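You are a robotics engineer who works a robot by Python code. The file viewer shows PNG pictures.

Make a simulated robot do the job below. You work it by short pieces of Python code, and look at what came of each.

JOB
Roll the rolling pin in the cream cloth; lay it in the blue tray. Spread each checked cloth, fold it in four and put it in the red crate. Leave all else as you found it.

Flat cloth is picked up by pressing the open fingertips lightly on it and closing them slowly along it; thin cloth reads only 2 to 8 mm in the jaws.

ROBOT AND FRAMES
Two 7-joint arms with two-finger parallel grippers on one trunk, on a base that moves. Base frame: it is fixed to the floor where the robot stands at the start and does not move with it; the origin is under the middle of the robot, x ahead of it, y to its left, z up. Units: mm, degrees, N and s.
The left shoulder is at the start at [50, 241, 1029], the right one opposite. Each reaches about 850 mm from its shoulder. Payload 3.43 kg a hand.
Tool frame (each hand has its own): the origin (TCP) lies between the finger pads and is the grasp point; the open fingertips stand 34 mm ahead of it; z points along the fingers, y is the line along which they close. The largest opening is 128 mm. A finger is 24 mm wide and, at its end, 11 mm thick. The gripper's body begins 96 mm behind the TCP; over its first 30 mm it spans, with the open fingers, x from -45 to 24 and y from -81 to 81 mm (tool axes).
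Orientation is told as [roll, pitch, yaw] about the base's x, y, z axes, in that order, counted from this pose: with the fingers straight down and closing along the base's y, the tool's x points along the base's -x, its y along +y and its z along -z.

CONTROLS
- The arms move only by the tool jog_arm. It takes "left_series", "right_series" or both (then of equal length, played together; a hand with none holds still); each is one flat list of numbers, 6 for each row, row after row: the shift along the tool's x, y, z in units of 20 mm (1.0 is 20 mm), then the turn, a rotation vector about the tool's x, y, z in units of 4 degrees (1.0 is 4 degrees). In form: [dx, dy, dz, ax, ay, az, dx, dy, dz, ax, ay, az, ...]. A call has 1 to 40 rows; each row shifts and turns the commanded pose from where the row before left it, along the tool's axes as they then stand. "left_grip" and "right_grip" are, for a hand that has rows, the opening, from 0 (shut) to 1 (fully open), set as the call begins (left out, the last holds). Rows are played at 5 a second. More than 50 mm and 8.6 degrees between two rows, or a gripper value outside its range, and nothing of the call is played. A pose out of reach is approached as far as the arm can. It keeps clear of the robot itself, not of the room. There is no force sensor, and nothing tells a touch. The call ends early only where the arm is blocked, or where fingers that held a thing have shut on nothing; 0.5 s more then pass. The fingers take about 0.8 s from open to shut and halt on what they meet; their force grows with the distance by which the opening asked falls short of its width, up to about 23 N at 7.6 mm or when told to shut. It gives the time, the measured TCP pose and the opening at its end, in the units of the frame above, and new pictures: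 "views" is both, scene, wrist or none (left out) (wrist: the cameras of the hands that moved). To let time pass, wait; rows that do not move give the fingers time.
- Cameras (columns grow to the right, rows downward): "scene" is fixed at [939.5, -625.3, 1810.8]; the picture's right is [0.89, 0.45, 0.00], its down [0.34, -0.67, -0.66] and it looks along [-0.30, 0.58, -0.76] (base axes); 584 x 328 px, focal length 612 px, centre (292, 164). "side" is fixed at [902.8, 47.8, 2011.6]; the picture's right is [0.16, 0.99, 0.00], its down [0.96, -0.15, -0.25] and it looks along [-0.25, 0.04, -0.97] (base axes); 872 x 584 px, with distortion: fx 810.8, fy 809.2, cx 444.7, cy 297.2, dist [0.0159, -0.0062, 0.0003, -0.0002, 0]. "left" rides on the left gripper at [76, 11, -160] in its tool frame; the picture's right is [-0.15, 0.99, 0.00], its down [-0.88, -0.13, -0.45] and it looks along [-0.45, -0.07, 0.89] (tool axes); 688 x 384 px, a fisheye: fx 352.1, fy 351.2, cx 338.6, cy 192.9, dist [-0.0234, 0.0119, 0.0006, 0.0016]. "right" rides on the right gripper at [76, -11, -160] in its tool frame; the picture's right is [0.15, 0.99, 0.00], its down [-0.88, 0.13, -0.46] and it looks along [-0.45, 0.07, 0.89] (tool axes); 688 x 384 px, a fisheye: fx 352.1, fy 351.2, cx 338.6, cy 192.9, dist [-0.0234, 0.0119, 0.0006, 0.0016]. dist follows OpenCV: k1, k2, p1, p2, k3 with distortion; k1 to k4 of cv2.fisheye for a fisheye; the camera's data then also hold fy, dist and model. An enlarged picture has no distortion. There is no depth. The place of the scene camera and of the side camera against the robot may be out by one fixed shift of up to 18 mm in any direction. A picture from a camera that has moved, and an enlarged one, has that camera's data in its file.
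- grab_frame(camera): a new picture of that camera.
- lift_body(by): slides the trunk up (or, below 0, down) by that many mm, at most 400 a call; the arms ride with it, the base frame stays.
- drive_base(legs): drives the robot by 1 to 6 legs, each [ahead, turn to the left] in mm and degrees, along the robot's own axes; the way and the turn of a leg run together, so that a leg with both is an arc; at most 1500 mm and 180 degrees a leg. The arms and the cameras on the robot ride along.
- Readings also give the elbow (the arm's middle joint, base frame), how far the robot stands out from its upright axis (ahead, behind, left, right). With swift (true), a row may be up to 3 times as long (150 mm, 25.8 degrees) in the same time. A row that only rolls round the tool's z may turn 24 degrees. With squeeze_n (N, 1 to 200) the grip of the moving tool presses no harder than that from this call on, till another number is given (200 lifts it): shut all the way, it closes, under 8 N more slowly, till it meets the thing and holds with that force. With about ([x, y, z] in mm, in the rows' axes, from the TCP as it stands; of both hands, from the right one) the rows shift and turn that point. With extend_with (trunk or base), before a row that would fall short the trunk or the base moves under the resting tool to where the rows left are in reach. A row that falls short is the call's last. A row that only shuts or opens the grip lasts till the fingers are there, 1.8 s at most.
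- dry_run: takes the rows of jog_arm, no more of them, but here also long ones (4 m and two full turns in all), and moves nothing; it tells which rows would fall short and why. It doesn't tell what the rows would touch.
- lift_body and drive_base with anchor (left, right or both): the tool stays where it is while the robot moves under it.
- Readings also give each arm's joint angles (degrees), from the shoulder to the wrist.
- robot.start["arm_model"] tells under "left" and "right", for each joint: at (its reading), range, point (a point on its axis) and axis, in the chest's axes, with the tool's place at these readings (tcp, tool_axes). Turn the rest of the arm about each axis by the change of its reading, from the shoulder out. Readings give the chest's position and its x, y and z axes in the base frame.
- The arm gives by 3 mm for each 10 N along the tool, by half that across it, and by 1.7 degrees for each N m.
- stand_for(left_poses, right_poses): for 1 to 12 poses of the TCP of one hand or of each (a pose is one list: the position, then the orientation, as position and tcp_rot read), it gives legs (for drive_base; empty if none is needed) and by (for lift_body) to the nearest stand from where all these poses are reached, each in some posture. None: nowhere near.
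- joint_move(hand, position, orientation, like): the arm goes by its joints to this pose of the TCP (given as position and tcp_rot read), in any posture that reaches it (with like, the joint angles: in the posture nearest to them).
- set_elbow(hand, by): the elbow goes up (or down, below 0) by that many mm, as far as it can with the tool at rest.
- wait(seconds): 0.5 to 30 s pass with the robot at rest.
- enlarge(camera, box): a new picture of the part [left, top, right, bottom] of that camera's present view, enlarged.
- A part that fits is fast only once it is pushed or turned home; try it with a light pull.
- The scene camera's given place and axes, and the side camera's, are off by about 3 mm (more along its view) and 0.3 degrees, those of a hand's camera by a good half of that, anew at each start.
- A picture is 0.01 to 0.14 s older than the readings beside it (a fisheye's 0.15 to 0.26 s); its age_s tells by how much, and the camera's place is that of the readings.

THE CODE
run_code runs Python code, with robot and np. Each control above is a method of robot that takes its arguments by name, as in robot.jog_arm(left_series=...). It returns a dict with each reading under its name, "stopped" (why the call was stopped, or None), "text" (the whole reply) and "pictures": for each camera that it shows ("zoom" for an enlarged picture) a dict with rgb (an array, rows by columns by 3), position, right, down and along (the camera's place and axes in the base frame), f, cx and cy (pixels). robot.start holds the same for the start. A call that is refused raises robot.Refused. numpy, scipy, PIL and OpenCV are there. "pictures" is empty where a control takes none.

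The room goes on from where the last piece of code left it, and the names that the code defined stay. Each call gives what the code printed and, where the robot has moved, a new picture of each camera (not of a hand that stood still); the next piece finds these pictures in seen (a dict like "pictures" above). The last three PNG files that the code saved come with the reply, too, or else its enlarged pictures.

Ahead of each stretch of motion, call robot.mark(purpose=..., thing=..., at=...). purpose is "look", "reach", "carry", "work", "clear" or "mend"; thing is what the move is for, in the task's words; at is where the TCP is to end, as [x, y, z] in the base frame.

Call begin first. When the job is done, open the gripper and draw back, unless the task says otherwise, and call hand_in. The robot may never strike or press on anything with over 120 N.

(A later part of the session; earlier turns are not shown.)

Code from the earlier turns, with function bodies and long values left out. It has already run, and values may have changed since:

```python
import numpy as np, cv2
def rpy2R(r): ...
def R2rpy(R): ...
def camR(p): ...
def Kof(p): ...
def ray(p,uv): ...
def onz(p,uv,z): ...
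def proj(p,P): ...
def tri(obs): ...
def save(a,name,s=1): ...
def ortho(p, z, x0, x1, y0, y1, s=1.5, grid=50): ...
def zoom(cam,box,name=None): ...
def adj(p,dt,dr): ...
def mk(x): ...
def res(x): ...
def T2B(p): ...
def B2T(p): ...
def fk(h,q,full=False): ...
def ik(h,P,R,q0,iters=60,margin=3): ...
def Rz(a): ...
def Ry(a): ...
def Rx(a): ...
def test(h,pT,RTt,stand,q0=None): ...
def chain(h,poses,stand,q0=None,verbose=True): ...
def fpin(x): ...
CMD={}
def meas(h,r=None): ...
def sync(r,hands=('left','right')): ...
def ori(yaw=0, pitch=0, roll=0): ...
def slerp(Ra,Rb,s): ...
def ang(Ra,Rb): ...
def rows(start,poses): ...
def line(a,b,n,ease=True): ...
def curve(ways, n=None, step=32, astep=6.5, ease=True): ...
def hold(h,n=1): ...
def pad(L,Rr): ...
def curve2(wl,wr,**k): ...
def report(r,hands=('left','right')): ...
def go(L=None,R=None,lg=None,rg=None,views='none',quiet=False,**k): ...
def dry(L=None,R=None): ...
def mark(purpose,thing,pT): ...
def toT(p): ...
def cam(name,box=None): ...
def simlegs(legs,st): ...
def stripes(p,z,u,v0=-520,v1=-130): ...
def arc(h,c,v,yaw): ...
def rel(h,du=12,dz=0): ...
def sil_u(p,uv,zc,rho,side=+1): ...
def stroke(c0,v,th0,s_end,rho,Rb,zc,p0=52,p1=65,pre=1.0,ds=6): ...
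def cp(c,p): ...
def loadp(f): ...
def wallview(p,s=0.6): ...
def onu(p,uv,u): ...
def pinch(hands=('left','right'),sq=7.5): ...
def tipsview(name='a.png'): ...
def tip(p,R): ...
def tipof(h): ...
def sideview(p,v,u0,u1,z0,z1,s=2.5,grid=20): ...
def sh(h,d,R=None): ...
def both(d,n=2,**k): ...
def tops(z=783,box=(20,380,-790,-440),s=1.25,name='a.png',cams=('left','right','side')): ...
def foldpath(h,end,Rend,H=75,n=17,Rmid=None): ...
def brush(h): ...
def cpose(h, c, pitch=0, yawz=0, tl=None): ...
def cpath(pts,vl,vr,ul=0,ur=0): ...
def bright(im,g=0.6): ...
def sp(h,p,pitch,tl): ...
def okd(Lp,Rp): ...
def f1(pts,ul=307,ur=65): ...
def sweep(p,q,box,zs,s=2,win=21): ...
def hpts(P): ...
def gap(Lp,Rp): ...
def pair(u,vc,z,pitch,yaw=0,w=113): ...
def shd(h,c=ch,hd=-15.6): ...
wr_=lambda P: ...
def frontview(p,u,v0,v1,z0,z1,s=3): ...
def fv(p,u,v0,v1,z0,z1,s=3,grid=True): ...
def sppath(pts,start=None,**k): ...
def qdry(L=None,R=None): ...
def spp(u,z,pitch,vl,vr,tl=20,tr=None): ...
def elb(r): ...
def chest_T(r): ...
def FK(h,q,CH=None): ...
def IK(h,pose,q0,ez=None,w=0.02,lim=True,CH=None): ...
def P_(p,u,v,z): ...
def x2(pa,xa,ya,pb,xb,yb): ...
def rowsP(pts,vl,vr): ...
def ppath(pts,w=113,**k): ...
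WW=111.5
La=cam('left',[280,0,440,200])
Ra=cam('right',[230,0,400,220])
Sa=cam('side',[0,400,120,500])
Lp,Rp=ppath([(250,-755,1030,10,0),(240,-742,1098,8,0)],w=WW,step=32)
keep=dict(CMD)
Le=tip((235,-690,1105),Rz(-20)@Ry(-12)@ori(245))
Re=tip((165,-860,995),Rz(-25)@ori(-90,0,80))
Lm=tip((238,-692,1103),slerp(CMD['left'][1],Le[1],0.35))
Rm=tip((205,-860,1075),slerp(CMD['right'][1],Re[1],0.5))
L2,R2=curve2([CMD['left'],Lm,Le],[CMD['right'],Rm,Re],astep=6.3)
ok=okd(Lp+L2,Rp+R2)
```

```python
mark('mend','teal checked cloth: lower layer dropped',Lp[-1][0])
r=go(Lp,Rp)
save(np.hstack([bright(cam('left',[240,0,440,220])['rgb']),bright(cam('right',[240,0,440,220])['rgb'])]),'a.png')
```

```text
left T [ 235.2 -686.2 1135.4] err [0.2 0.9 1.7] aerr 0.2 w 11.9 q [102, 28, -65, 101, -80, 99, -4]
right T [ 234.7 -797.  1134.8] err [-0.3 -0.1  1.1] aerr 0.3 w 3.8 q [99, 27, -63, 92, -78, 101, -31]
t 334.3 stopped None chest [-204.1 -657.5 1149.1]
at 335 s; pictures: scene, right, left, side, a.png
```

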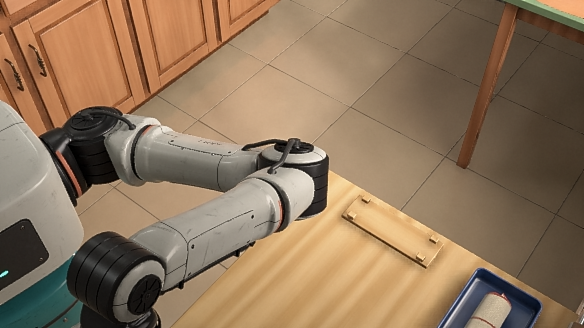

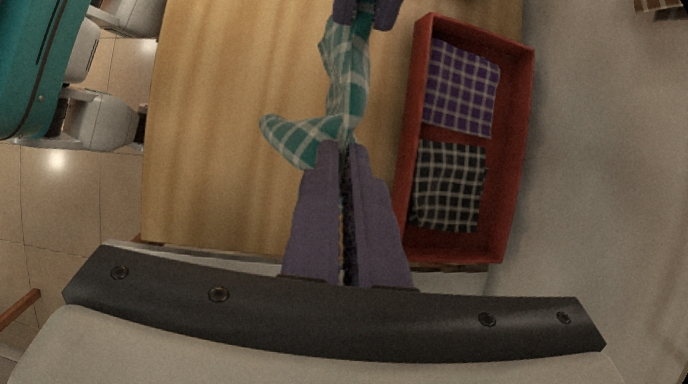

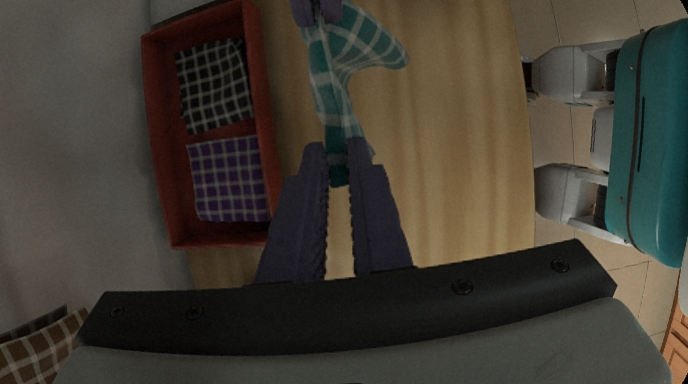

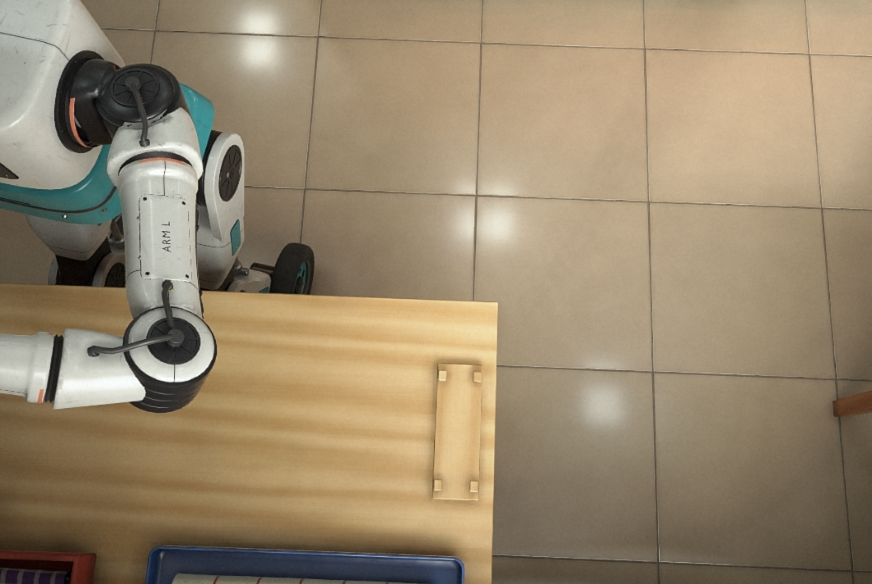

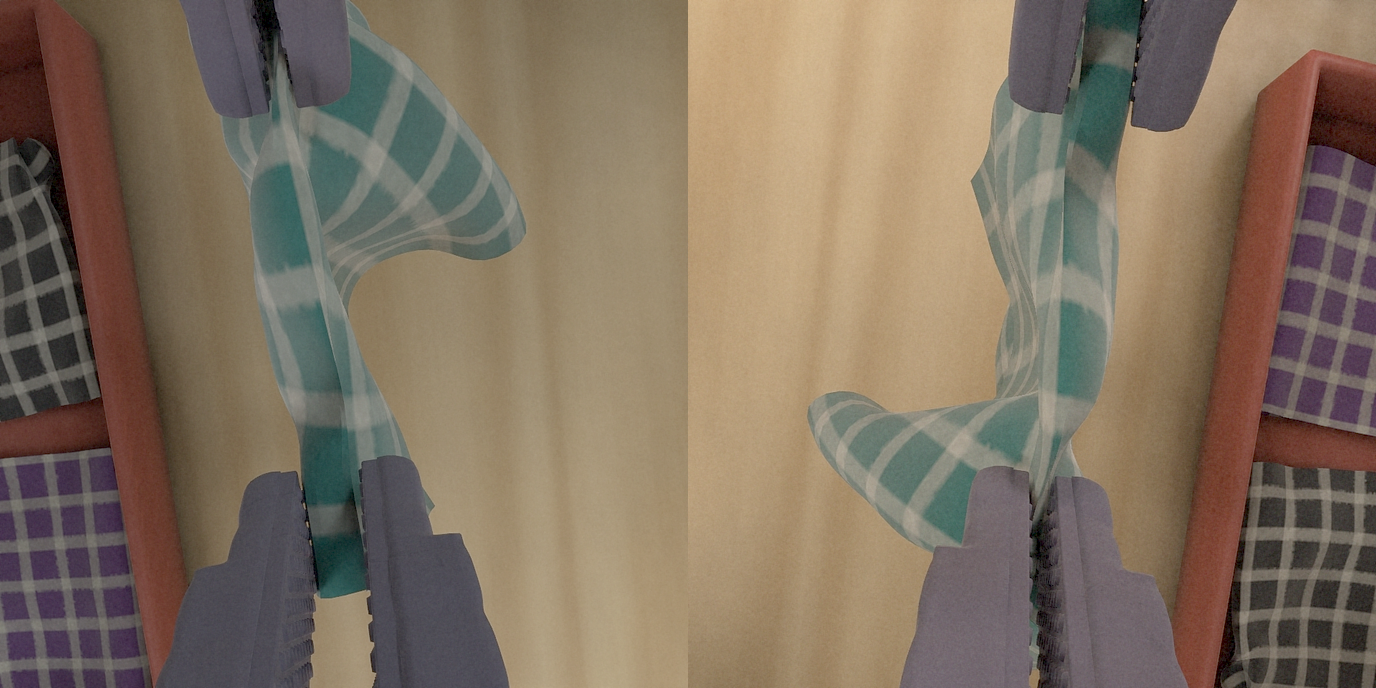

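```python
L2=hold('left',2)+L2; R2=hold('right',2)+R2
r=go(L2,R2,rg=34,squeeze_n=7.5)
r=robot.wait(seconds=1.0)
La=cam('left',[230,20,460,250]); Ra=cam('right',[230,0,460,220])
save(np.hstack([bright(La['rgb']),bright(Ra['rgb'])]),'a.png')
```

```text
left T [ 228.9 -686.2 1139.4] err [0.5 1.4 1.1] aerr 0.4 w 10.0 q [117, 22, -82, 96, -74, 100, 132]
right T [ 150.2 -890.5 1001.7] err [-0.6 -0.2  0.8] aerr 0.3 w 34.0 q [21, 82, -39, 121, -18, 38, -95]
t 341.3 stopped None chest [-204.3 -657.4 1150.1]
at 343 s; pictures: scene, right, left, side, a.png
```

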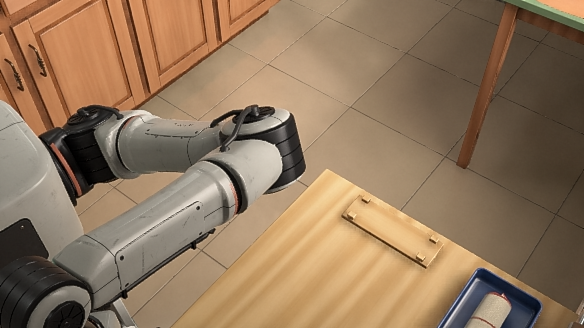

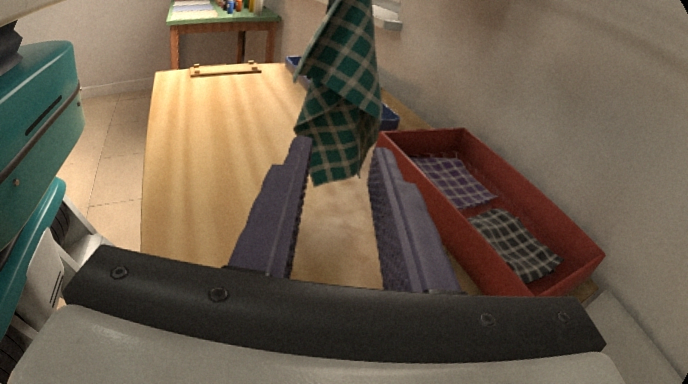

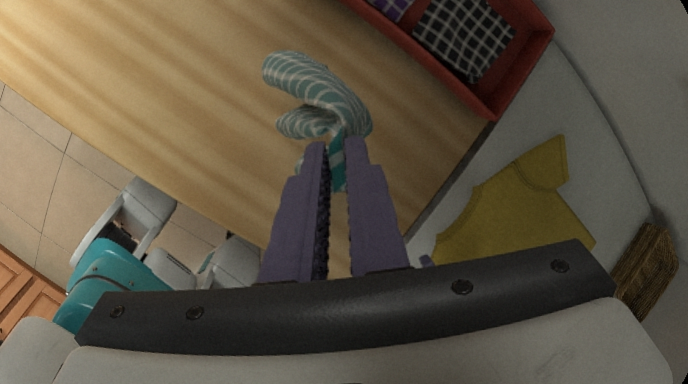

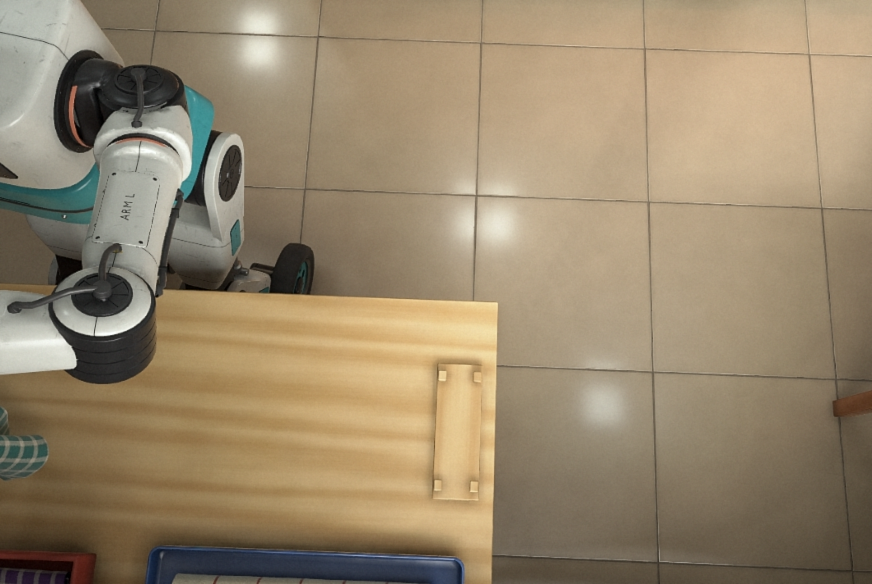

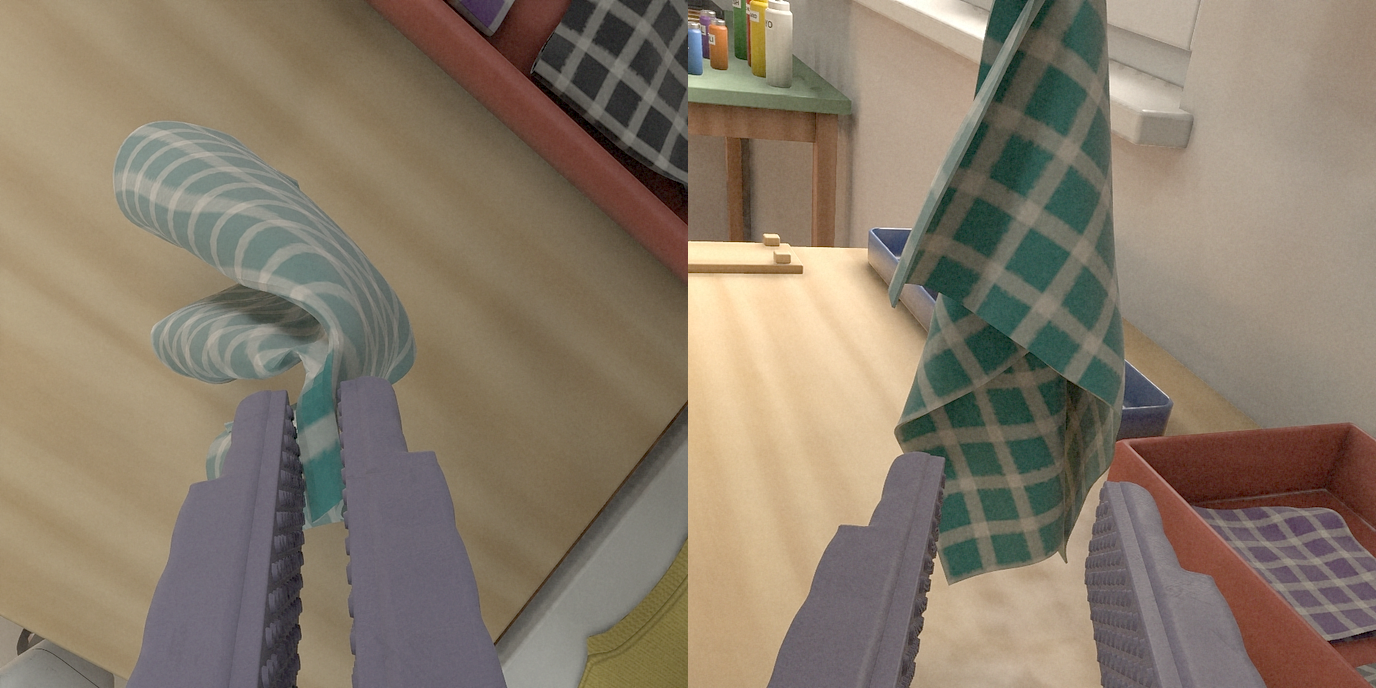

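```python
Ra=cam('right',[270,0,390,130]); La=cam('left',[270,110,380,210]); Sa=cam('side',[0,380,80,500])
save(bright(Ra['rgb']),'a.png',1.5); save(bright(La['rgb']),'b.png',1.2); save(bright(Sa['rgb']),'c.png')
print(Ra['position'],La['position'])
```

```text
[   78.7 -1015.2  1104.7] [ 258.8 -630.5 1304.3]
at 343 s; pictures: a.png, b.png, c.png
```

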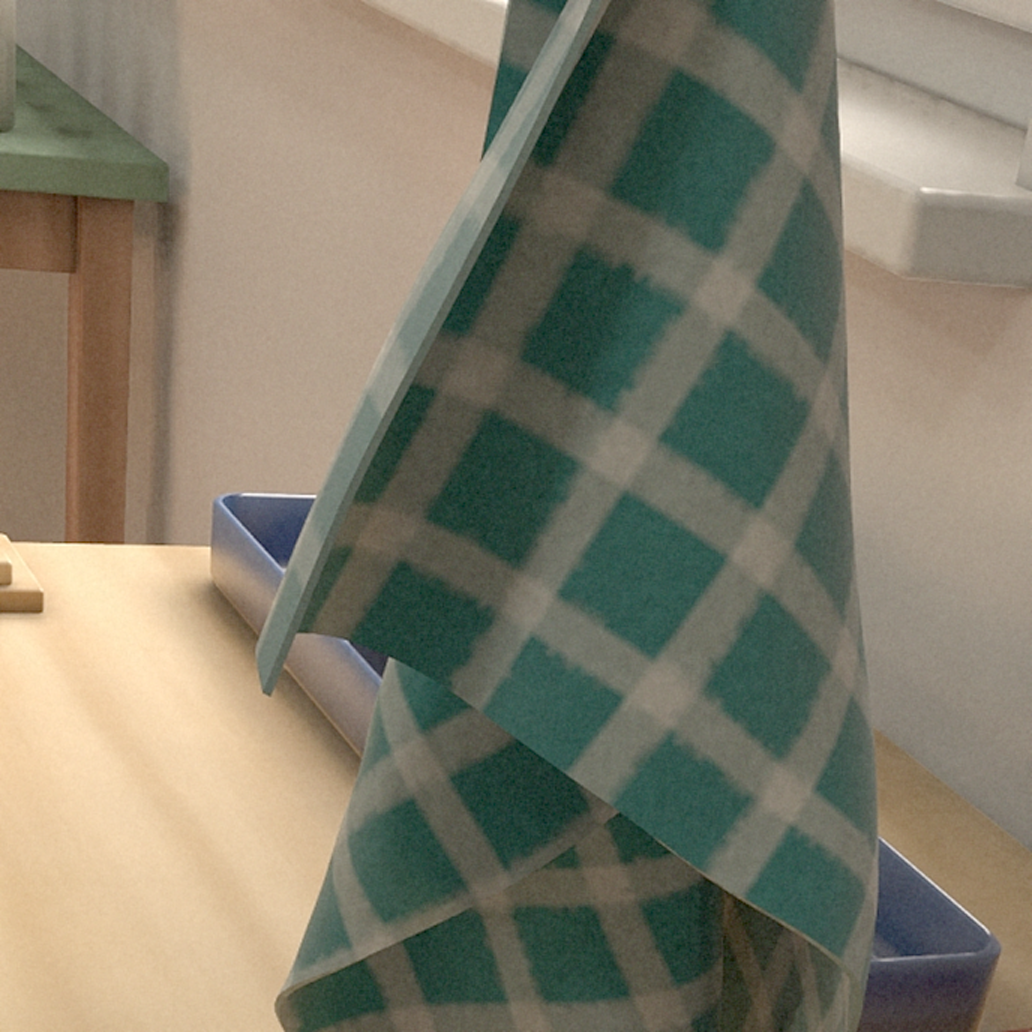

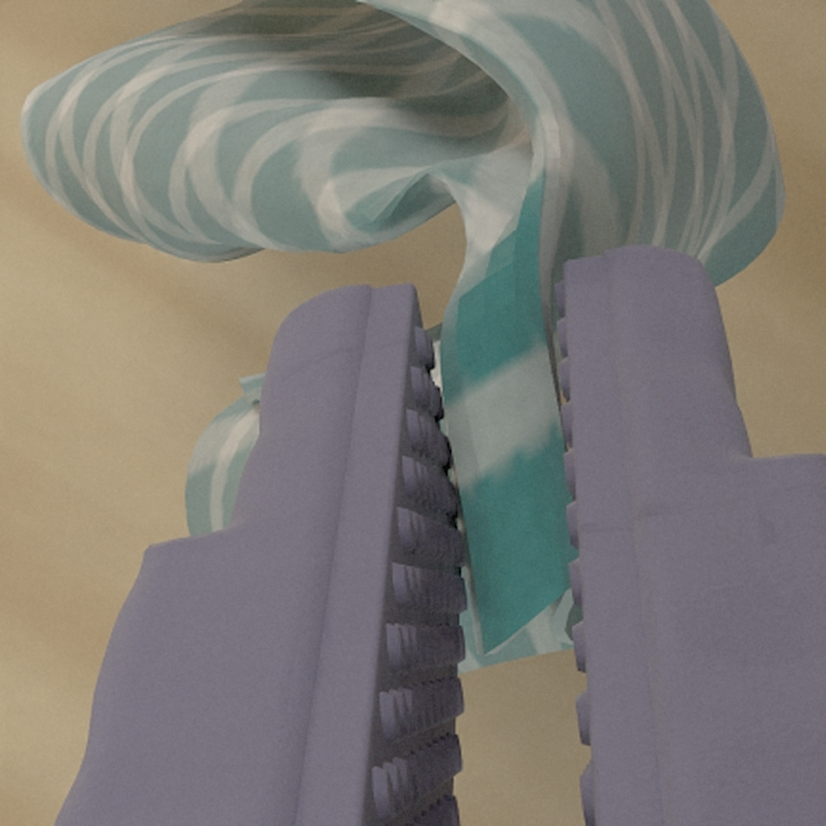

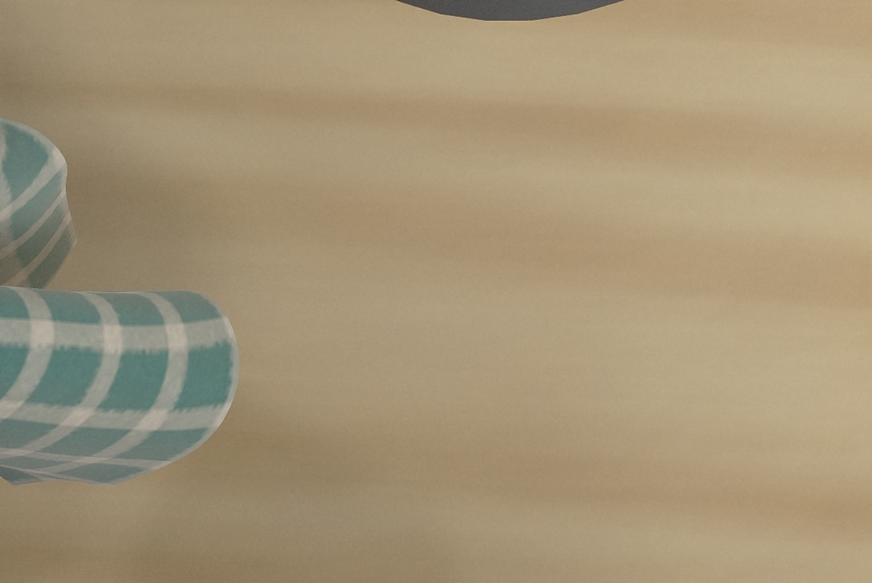

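```python
for b in [(268,693),(258,650),(300,632)]:
    for a in [(240,380),(262,375),(190,480),(200,535)]:
        print(b,a,tri([(Ra,(b[0]/1.5,b[1]/1.5)),(La,(a[0]/1.2,a[1]/1.2))]))
# epipolar curves of the right camera's tip in the left picture
im=bright(La['rgb']).copy()
for b,col in [((268,693),(255,0,0)),((300,632),(0,0,255)),((840,970),(255,255,0))]:
    d=ray(Ra,np.array([[b[0]/1.5,b[1]/1.5]]))[0]; o=np.array(Ra['position'])
    for t in range(280,420,10):
        P=o+d/np.linalg.norm(d)*t; x,y=proj(La,P[None])[0]; cv2.circle(im,(int(x),int(y)),3,col,-1); 
        if t%20==0: cv2.putText(im,str(t),(int(x)+4,int(y)),0,0.4,col,1)
save(im,'a.png',1.4)
```

```text
(268, 693) (240, 380) (array([ 197.4, -691.7,  978.5]), [7.2, 7.2])
(268, 693) (262, 375) (array([ 198.3, -693.2,  978.9]), [8.6, 8.6])
(268, 693) (190, 480) (array([ 189.3, -695.3,  981.3]), [0.8, 0.8])
(268, 693) (200, 535) (array([ 185.9, -700.6,  983.8]), [0.8, 0.8])
(258, 650) (240, 380) (array([ 197.2, -690.2,  984.2]), [8.4, 8.4])
(258, 650) (262, 375) (array([ 198.1, -691.7,  984.5]), [9.7, 9.7])
(258, 650) (190, 480) (array([ 189.3, -693.8,  986.8]), [2.0, 2.0])
(258, 650) (200, 535) (array([ 185.9, -699. ,  989.1]), [0.5, 0.5])
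(300, 632) (240, 380) (array([ 200.5, -690.4,  987.5]), [5.6, 5.6])
(300, 632) (262, 375) (array([ 201.3, -691.9,  987.8]), [6.9, 6.9])
(300, 632) (190, 480) (array([ 192.6, -694. ,  990.2]), [0.7, 0.7])
(300, 632) (200, 535) (array([ 189.1, -699.1,  992.4]), [2.2, 2.2])
at 343 s; pictures: a.png
```

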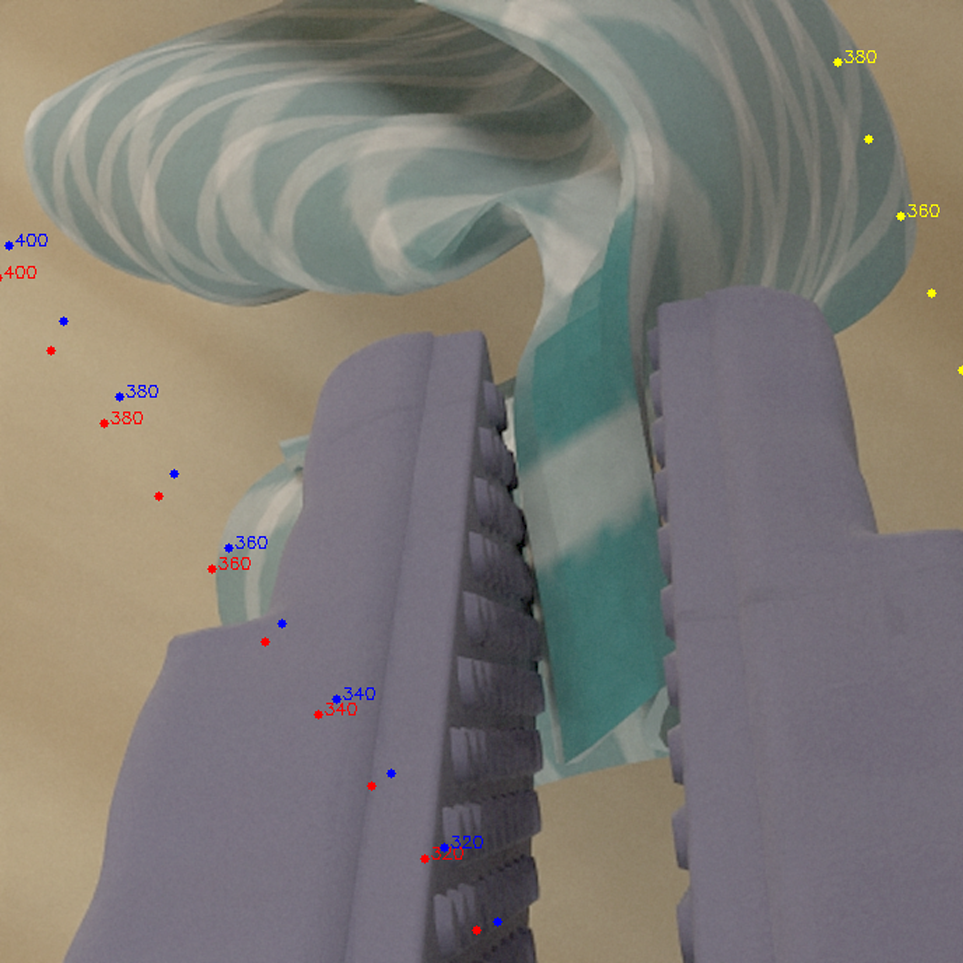

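```python
RV1=Ra
Re=tip((195,-810,985),Rz(-3)@ori(-90,0,84))
Rp=line(CMD['right'],Re,6)
if okd(None,Rp):
    mark('reach','teal checked cloth: a free corner',Re[0]+[0,90,0])
    r=go(None,Rp)
    RV2=cam('right',[270,10,420,170]); save(bright(RV2['rgb']),'a.png',1.5)
```

```text
every row is in reach
right T [ 192.9 -844.6  989. ] err [-0.3 -0.8  0.4] aerr 0.3 w 34.0 q [41, 54, -47, 95, -34, 67, -85]
t 345.1 stopped None chest [-204.2 -657.5 1150.1]
at 345 s; pictures: scene, right, side, a.png
```

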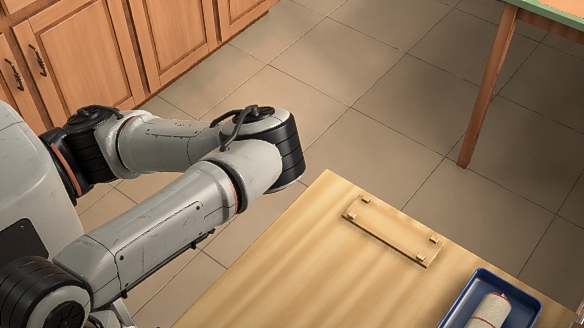

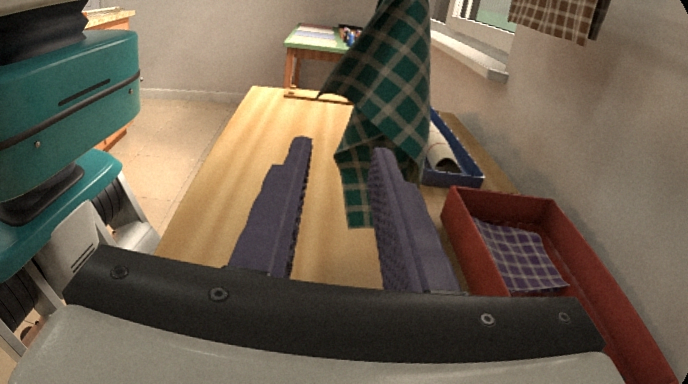

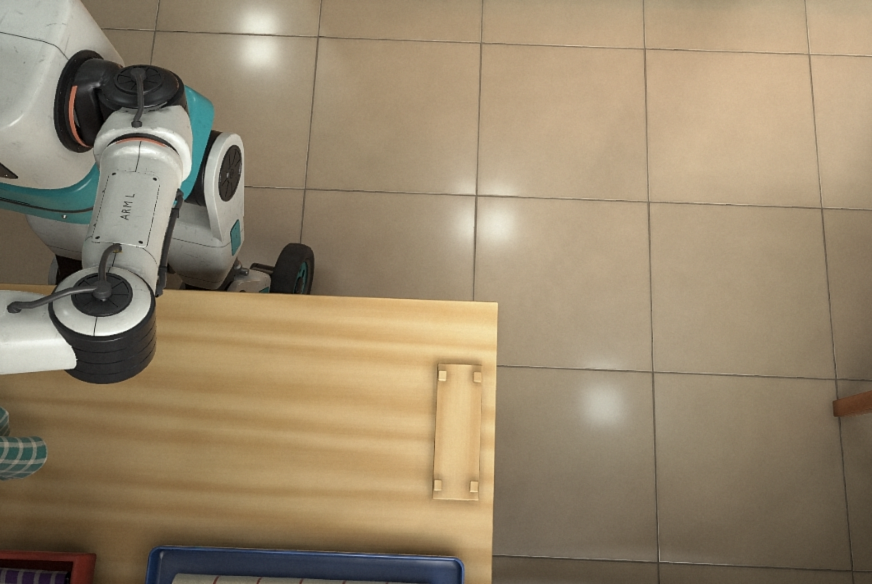

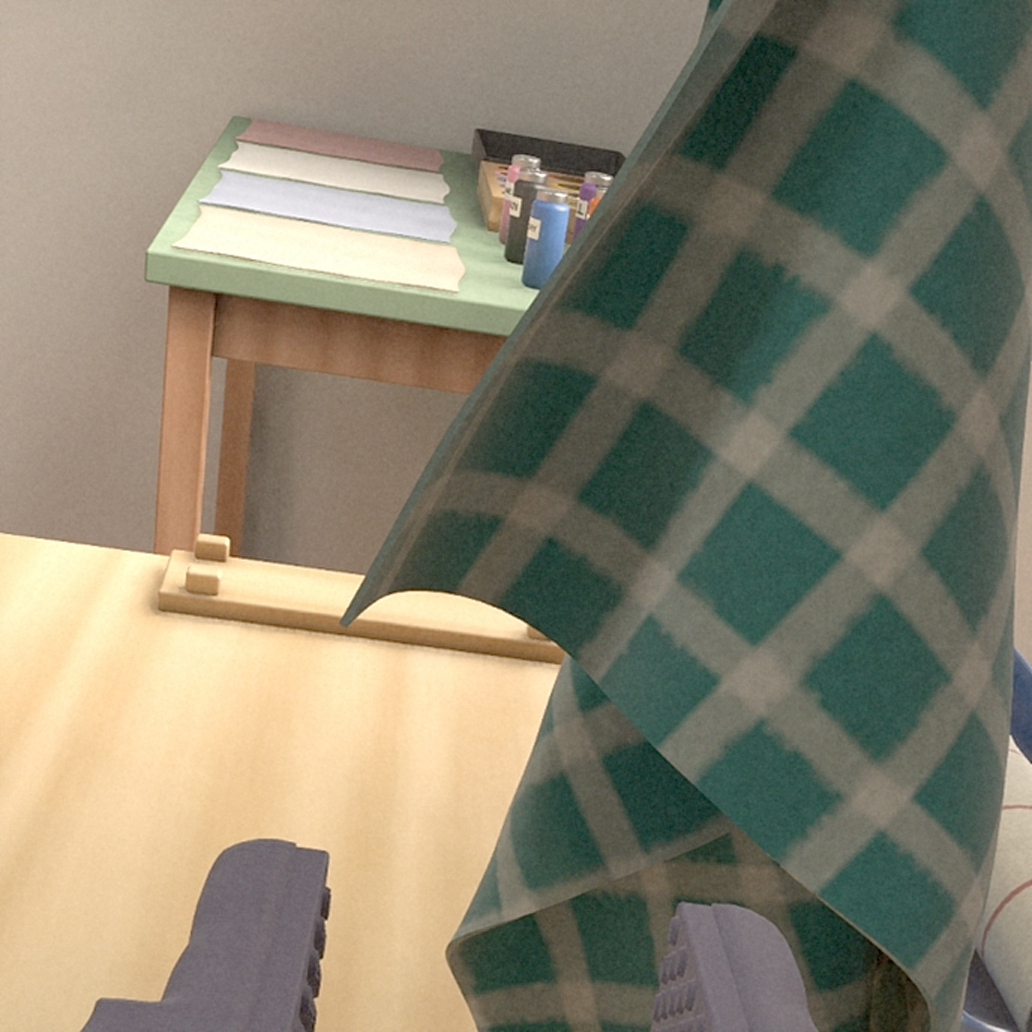

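```python
f=lambda a,b: tri([(RV1,(a[0]/1.5,a[1]/1.5)),(RV2,(b[0]/1.5,b[1]/1.5))])
for a,b in [((268,693),(345,626)),((385,530),(530,510)),((340,637),(492,605)),((528,605),(650,590)),((477,372),(640,367)),((622,450),(755,437))]:
    print(a,b,f(a,b))
Nc=f((268,693),(345,626))[0]
```

```text
(268, 693) (345, 626) (array([ 178.6, -724.3,  992.5]), [0.2, 0.2])
(385, 530) (530, 510) (array([ 204.7, -694.3, 1004.3]), [0.5, 0.5])
(340, 637) (492, 605) (array([ 201.8, -687.7,  986.9]), [0.1, 0.1])
(528, 605) (650, 590) (array([ 222.9, -706.8,  998.2]), [0.3, 0.3])
(477, 372) (640, 367) (array([ 217.7, -690.9, 1025.6]), [0.2, 0.2])
(622, 450) (755, 437) (array([ 232.6, -710. , 1021.6]), [0.4, 0.4])
at 345 s; pictures: none, as the robot has not moved
```

```python
RG=Rz(-21)@ori(-90,0,92)
for a in (18,-18): print(a,(RG@Rz(a)).round(2).T)
RG=[RG@Rz(a) for a in (18,-18) if (RG@Rz(a))[0,0]>0][0]
tg=Nc+RG@np.array([8.,0,23])-np.array([-0.3,-0.8,0.4])
Rp=curve([CMD['right'],tip(tg-RG[:,2]*55,RG),tip(tg-RG[:,2]*25,RG),tip(tg,RG)],step=15,astep=5)
print(len(Rp),gap([CMD['left']]*len(Rp),Rp))
if okd(None,Rp):
    r=go(None,Rp,rg=30)
    RV3=cam('right',[270,80,420,220]); save(bright(RV3['rgb']),'a.png',1.2)
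```

```text
18 [[ 0.3 -0.1  0.9]
 [ 0.9 -0.3 -0.3]
 [ 0.4  0.9  0. ]]
-18 [[-0.3  0.1  0.9]
 [ 0.9 -0.3  0.3]
 [ 0.4  0.9  0. ]]
10 [159, 157, 155, 152, 148, 136, 125, 115, 108, 104]
every row is in reach
right T [ 176.9 -735.   999.3] err [-0.2 -0.  -0. ] aerr 0.2 w 30.8 q [34, 54, -57, 121, -33, 22, -72]
t 347.8 stopped None chest [-204.2 -657.6 1149.8]
at 348 s; pictures: scene, right, side, a.png
```

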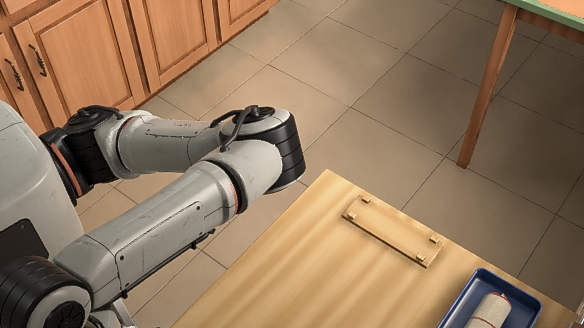

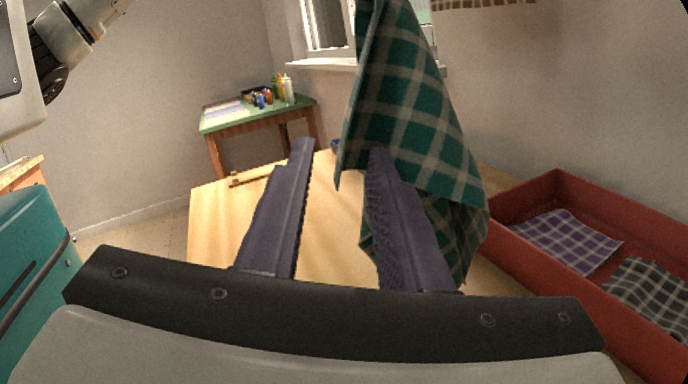

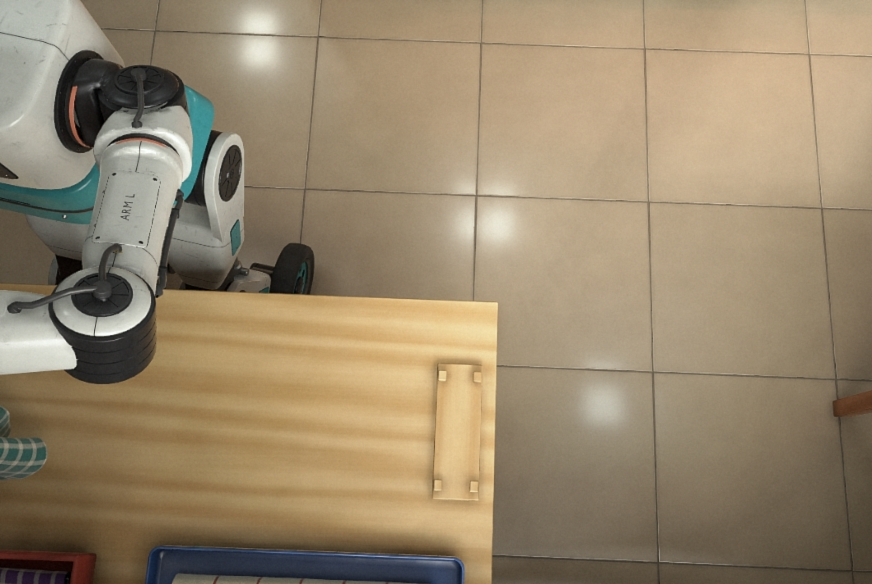

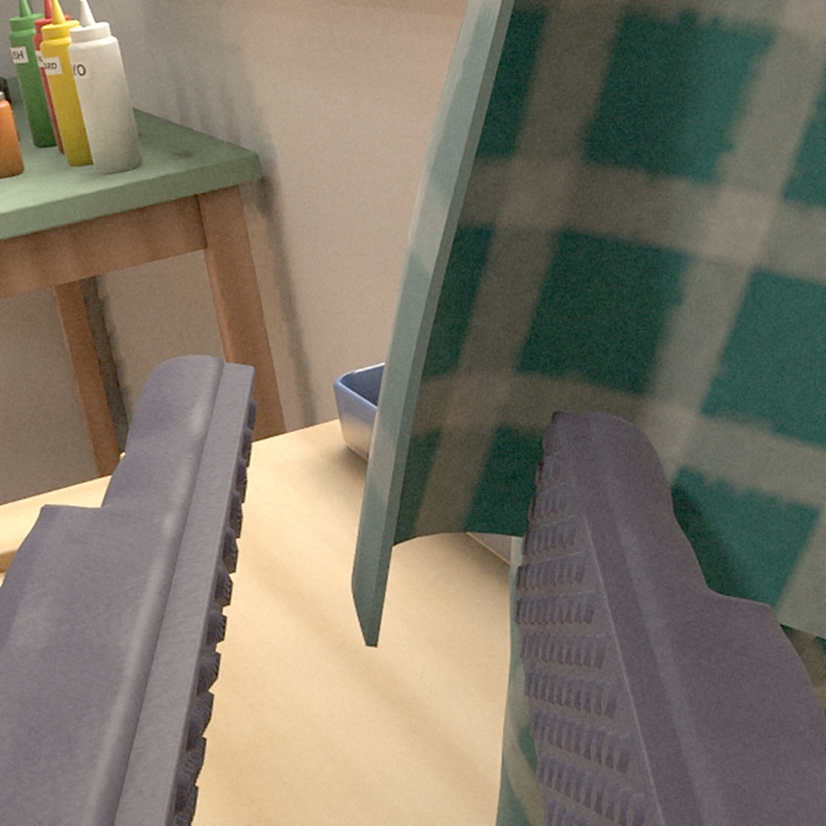

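```python
r=go(None,hold('right'),rg=0,squeeze_n=7.5)
Re=sp('right',(222,-785,1150),10,38)
Rm=tip((195,-765,1050),slerp(CMD['right'][1],Re[1],0.45))
Rp=curve([CMD['right'],Rm,Re],astep=6,step=25)
tl_=tipof('left')
print(len(Rp),gap([CMD['left']]*len(Rp),Rp),[round(np.linalg.norm(P[0]+34*P[1][:,2]-tl_)) for P in Rp])
Le=tip((205,-560,965),ori(90,0,-80))
Lm=tip((232,-600,1085),slerp(CMD['left'][1],Le[1],0.45))
Lp=curve([CMD['left'],Lm,Le],astep=6.5)
print(len(Lp),gap(Lp,[Re]*len(Lp)))
print(qdry(None,Rp)); print(qdry(Lp,None))
```

```text
right T [ 177.  -734.9 1000. ] err [-0.1  0.1  0.7] aerr 0.1 w 1.9 q [34, 54, -57, 121, -33, 22, -72]
t 349.8 stopped None chest [-204.2 -657.5 1149.8]
11 [105, 107, 108, 100, 91, 80, 71, 66, 67, 69, 70] [112, 109, 107, 105, 101, 96, 93, 92, 95, 100, 106]
22 [78, 86, 96, 106, 115, 125, 135, 145, 154, 161, 167, 175, 184, 195, 206, 218, 231, 243, 255, 267, 278, 287]
every row is in reach
left hand would fall short: row 12, 13 (row 12: joint 4 at its end (1 is at the shoulder); short by 12.0 mm and 8.0 degrees; another posture of the arm reaches the last pose; with extend_with the robot looks for a place from which the rows are in reach)
at 350 s; pictures: scene, right, side
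```

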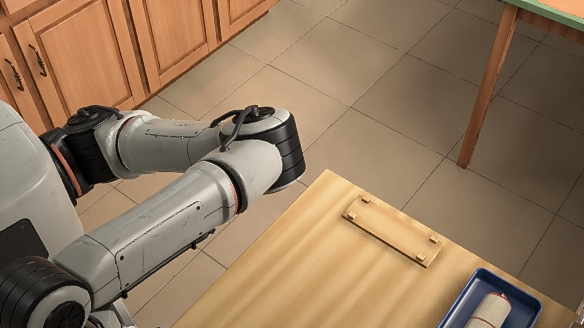

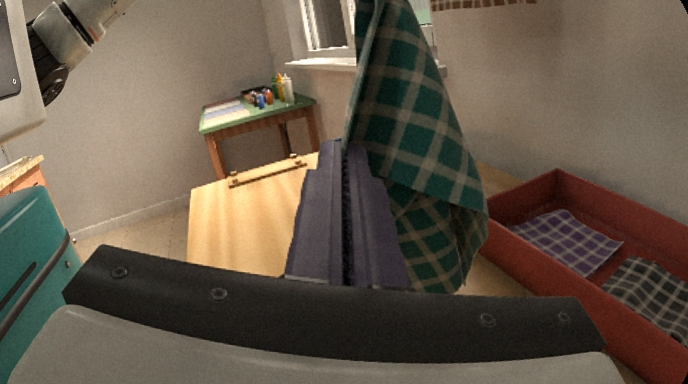

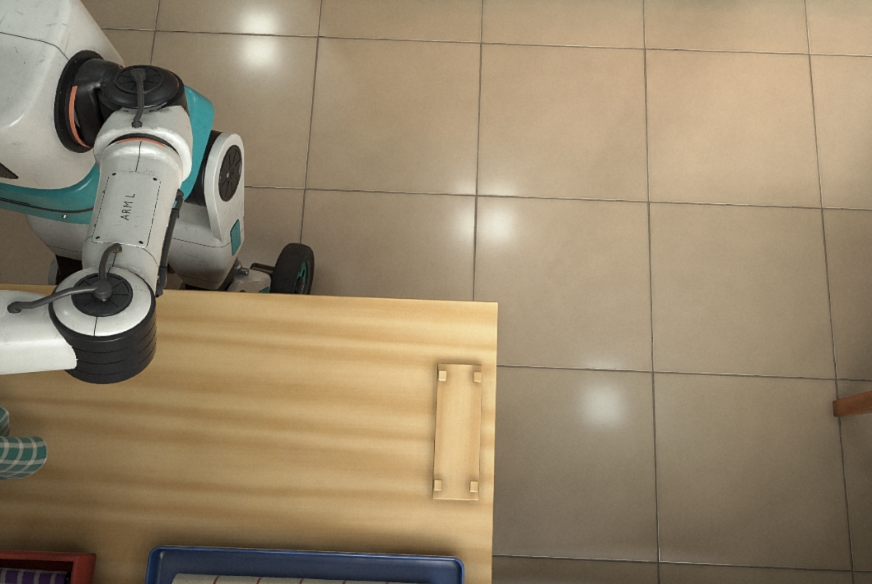

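```python
Le=tip((215,-585,950),ori(90,0,-80))
Lp=curve([CMD['left'],tip((240,-620,1085),ori(160,0,-35)),Le],astep=6.5)
t=qdry(Lp,None); print(len(Lp),gap(Lp,[Re]*len(Lp)),t)
if 'short' not in t:
    mark('mend','teal checked cloth: hang it from a corner',Re[0])
    r=go(None,Rp)
    print(r['right_gripper_width'])
    if r['right_gripper_width']>1.2:
        r=go(hold('left',2)+Lp,None,lg=34,squeeze_n=7.5)
        r=robot.wait(seconds=1.0)
        La=cam('left',[230,0,450,200]); Ra=cam('right',[230,40,450,240])
        save(np.hstack([bright(La['rgb']),bright(Ra['rgb'])]),'a.png')
```

```text
24 [75, 80, 86, 93, 99, 105, 112, 120, 128, 137, 144, 151, 158, 166, 175, 185, 196, 208, 220, 232, 245, 257, 268, 278] every row is in reach
right T [ 216.4 -806.  1176.7] err [-0.9 -0.1  0.3] aerr 0.4 w 2.2 q [102, 42, -67, 96, -59, 84, -40]
t 352.9 stopped None chest [-204.1 -657.4 1149.9]
2.2
left T [ 215.5 -549.7  957.3] err [0.5 1.8 1.4] aerr 0.4 w 33.8 q [36, 80, -60, 111, -13, 47, -106]
t 359.0 stopped None chest [-204.1 -657.3 1149.9]
at 360 s; pictures: scene, right, left, side, a.png
```

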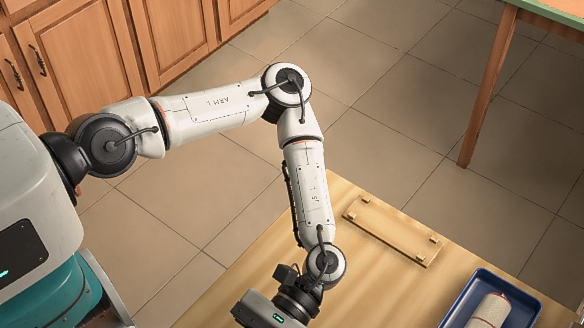

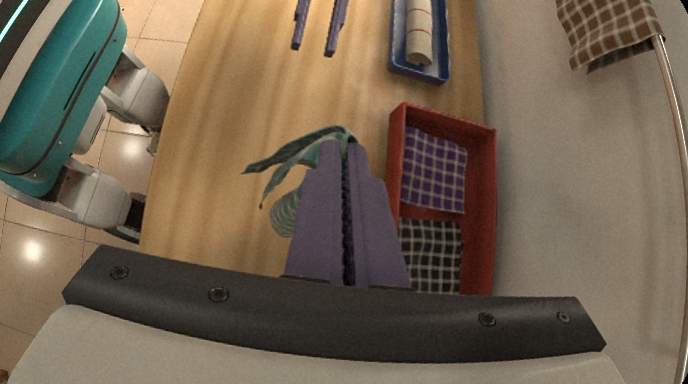

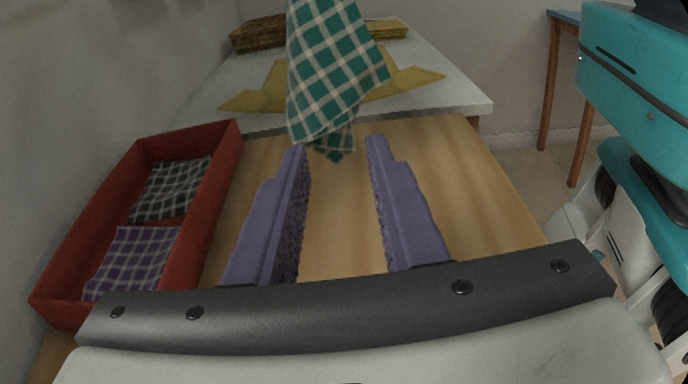

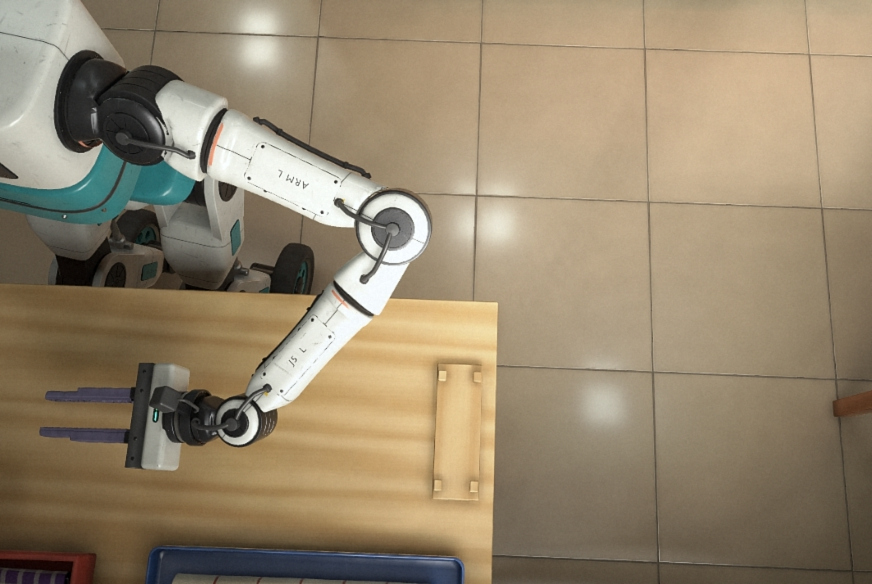

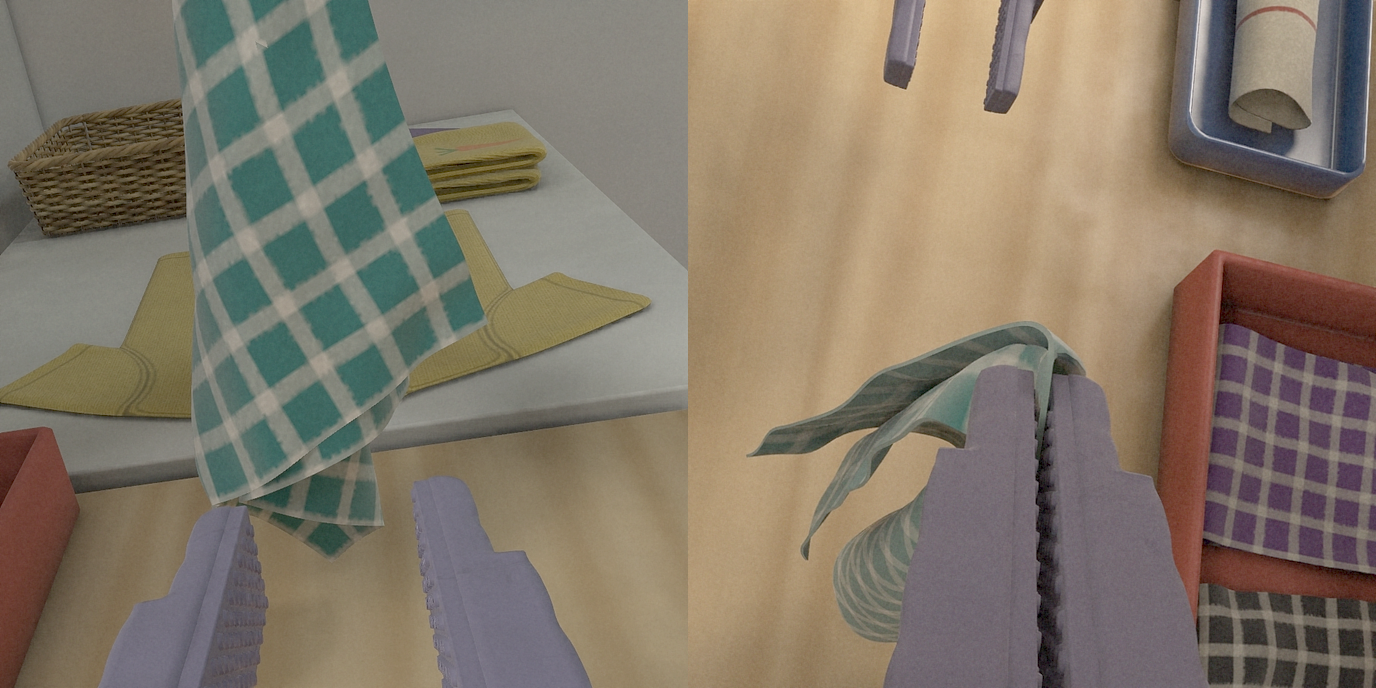

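```python
R2=Rz(-85)@sp('right',(0,0,0),4,30)[1]
Rp=curve([CMD['right'],tip((230,-775,1152),slerp(CMD['right'][1],R2,0.5)),tip((238,-765,1154),R2)],astep=5)
print(len(Rp))
if okd(None,Rp):
    mark('mend','teal checked cloth: turn a free corner to the left hand',Rp[-1][0])
    r=go(None,Rp)
    r=robot.wait(seconds=2.0)
    La=cam('left',[250,0,430,160]); Ra=cam('right',[200,60,400,260]); Sa=cam('side',[0,340,120,480])
    save(np.hstack([bright(La['rgb']),bright(Ra['rgb'])]),'a.png'); save(bright(Sa['rgb']),'b.png')
```

```text
18
every row is in reach
right T [ 221.3 -764.6 1184. ] err [ 0.4 -0.1  0.6] aerr 0.3 w 2.2 q [127, 22, -86, 103, -81, 91, 67]
t 367.0 stopped None chest [-204.1 -657.3 1150.4]
at 369 s; pictures: scene, right, side, a.png, b.png
```

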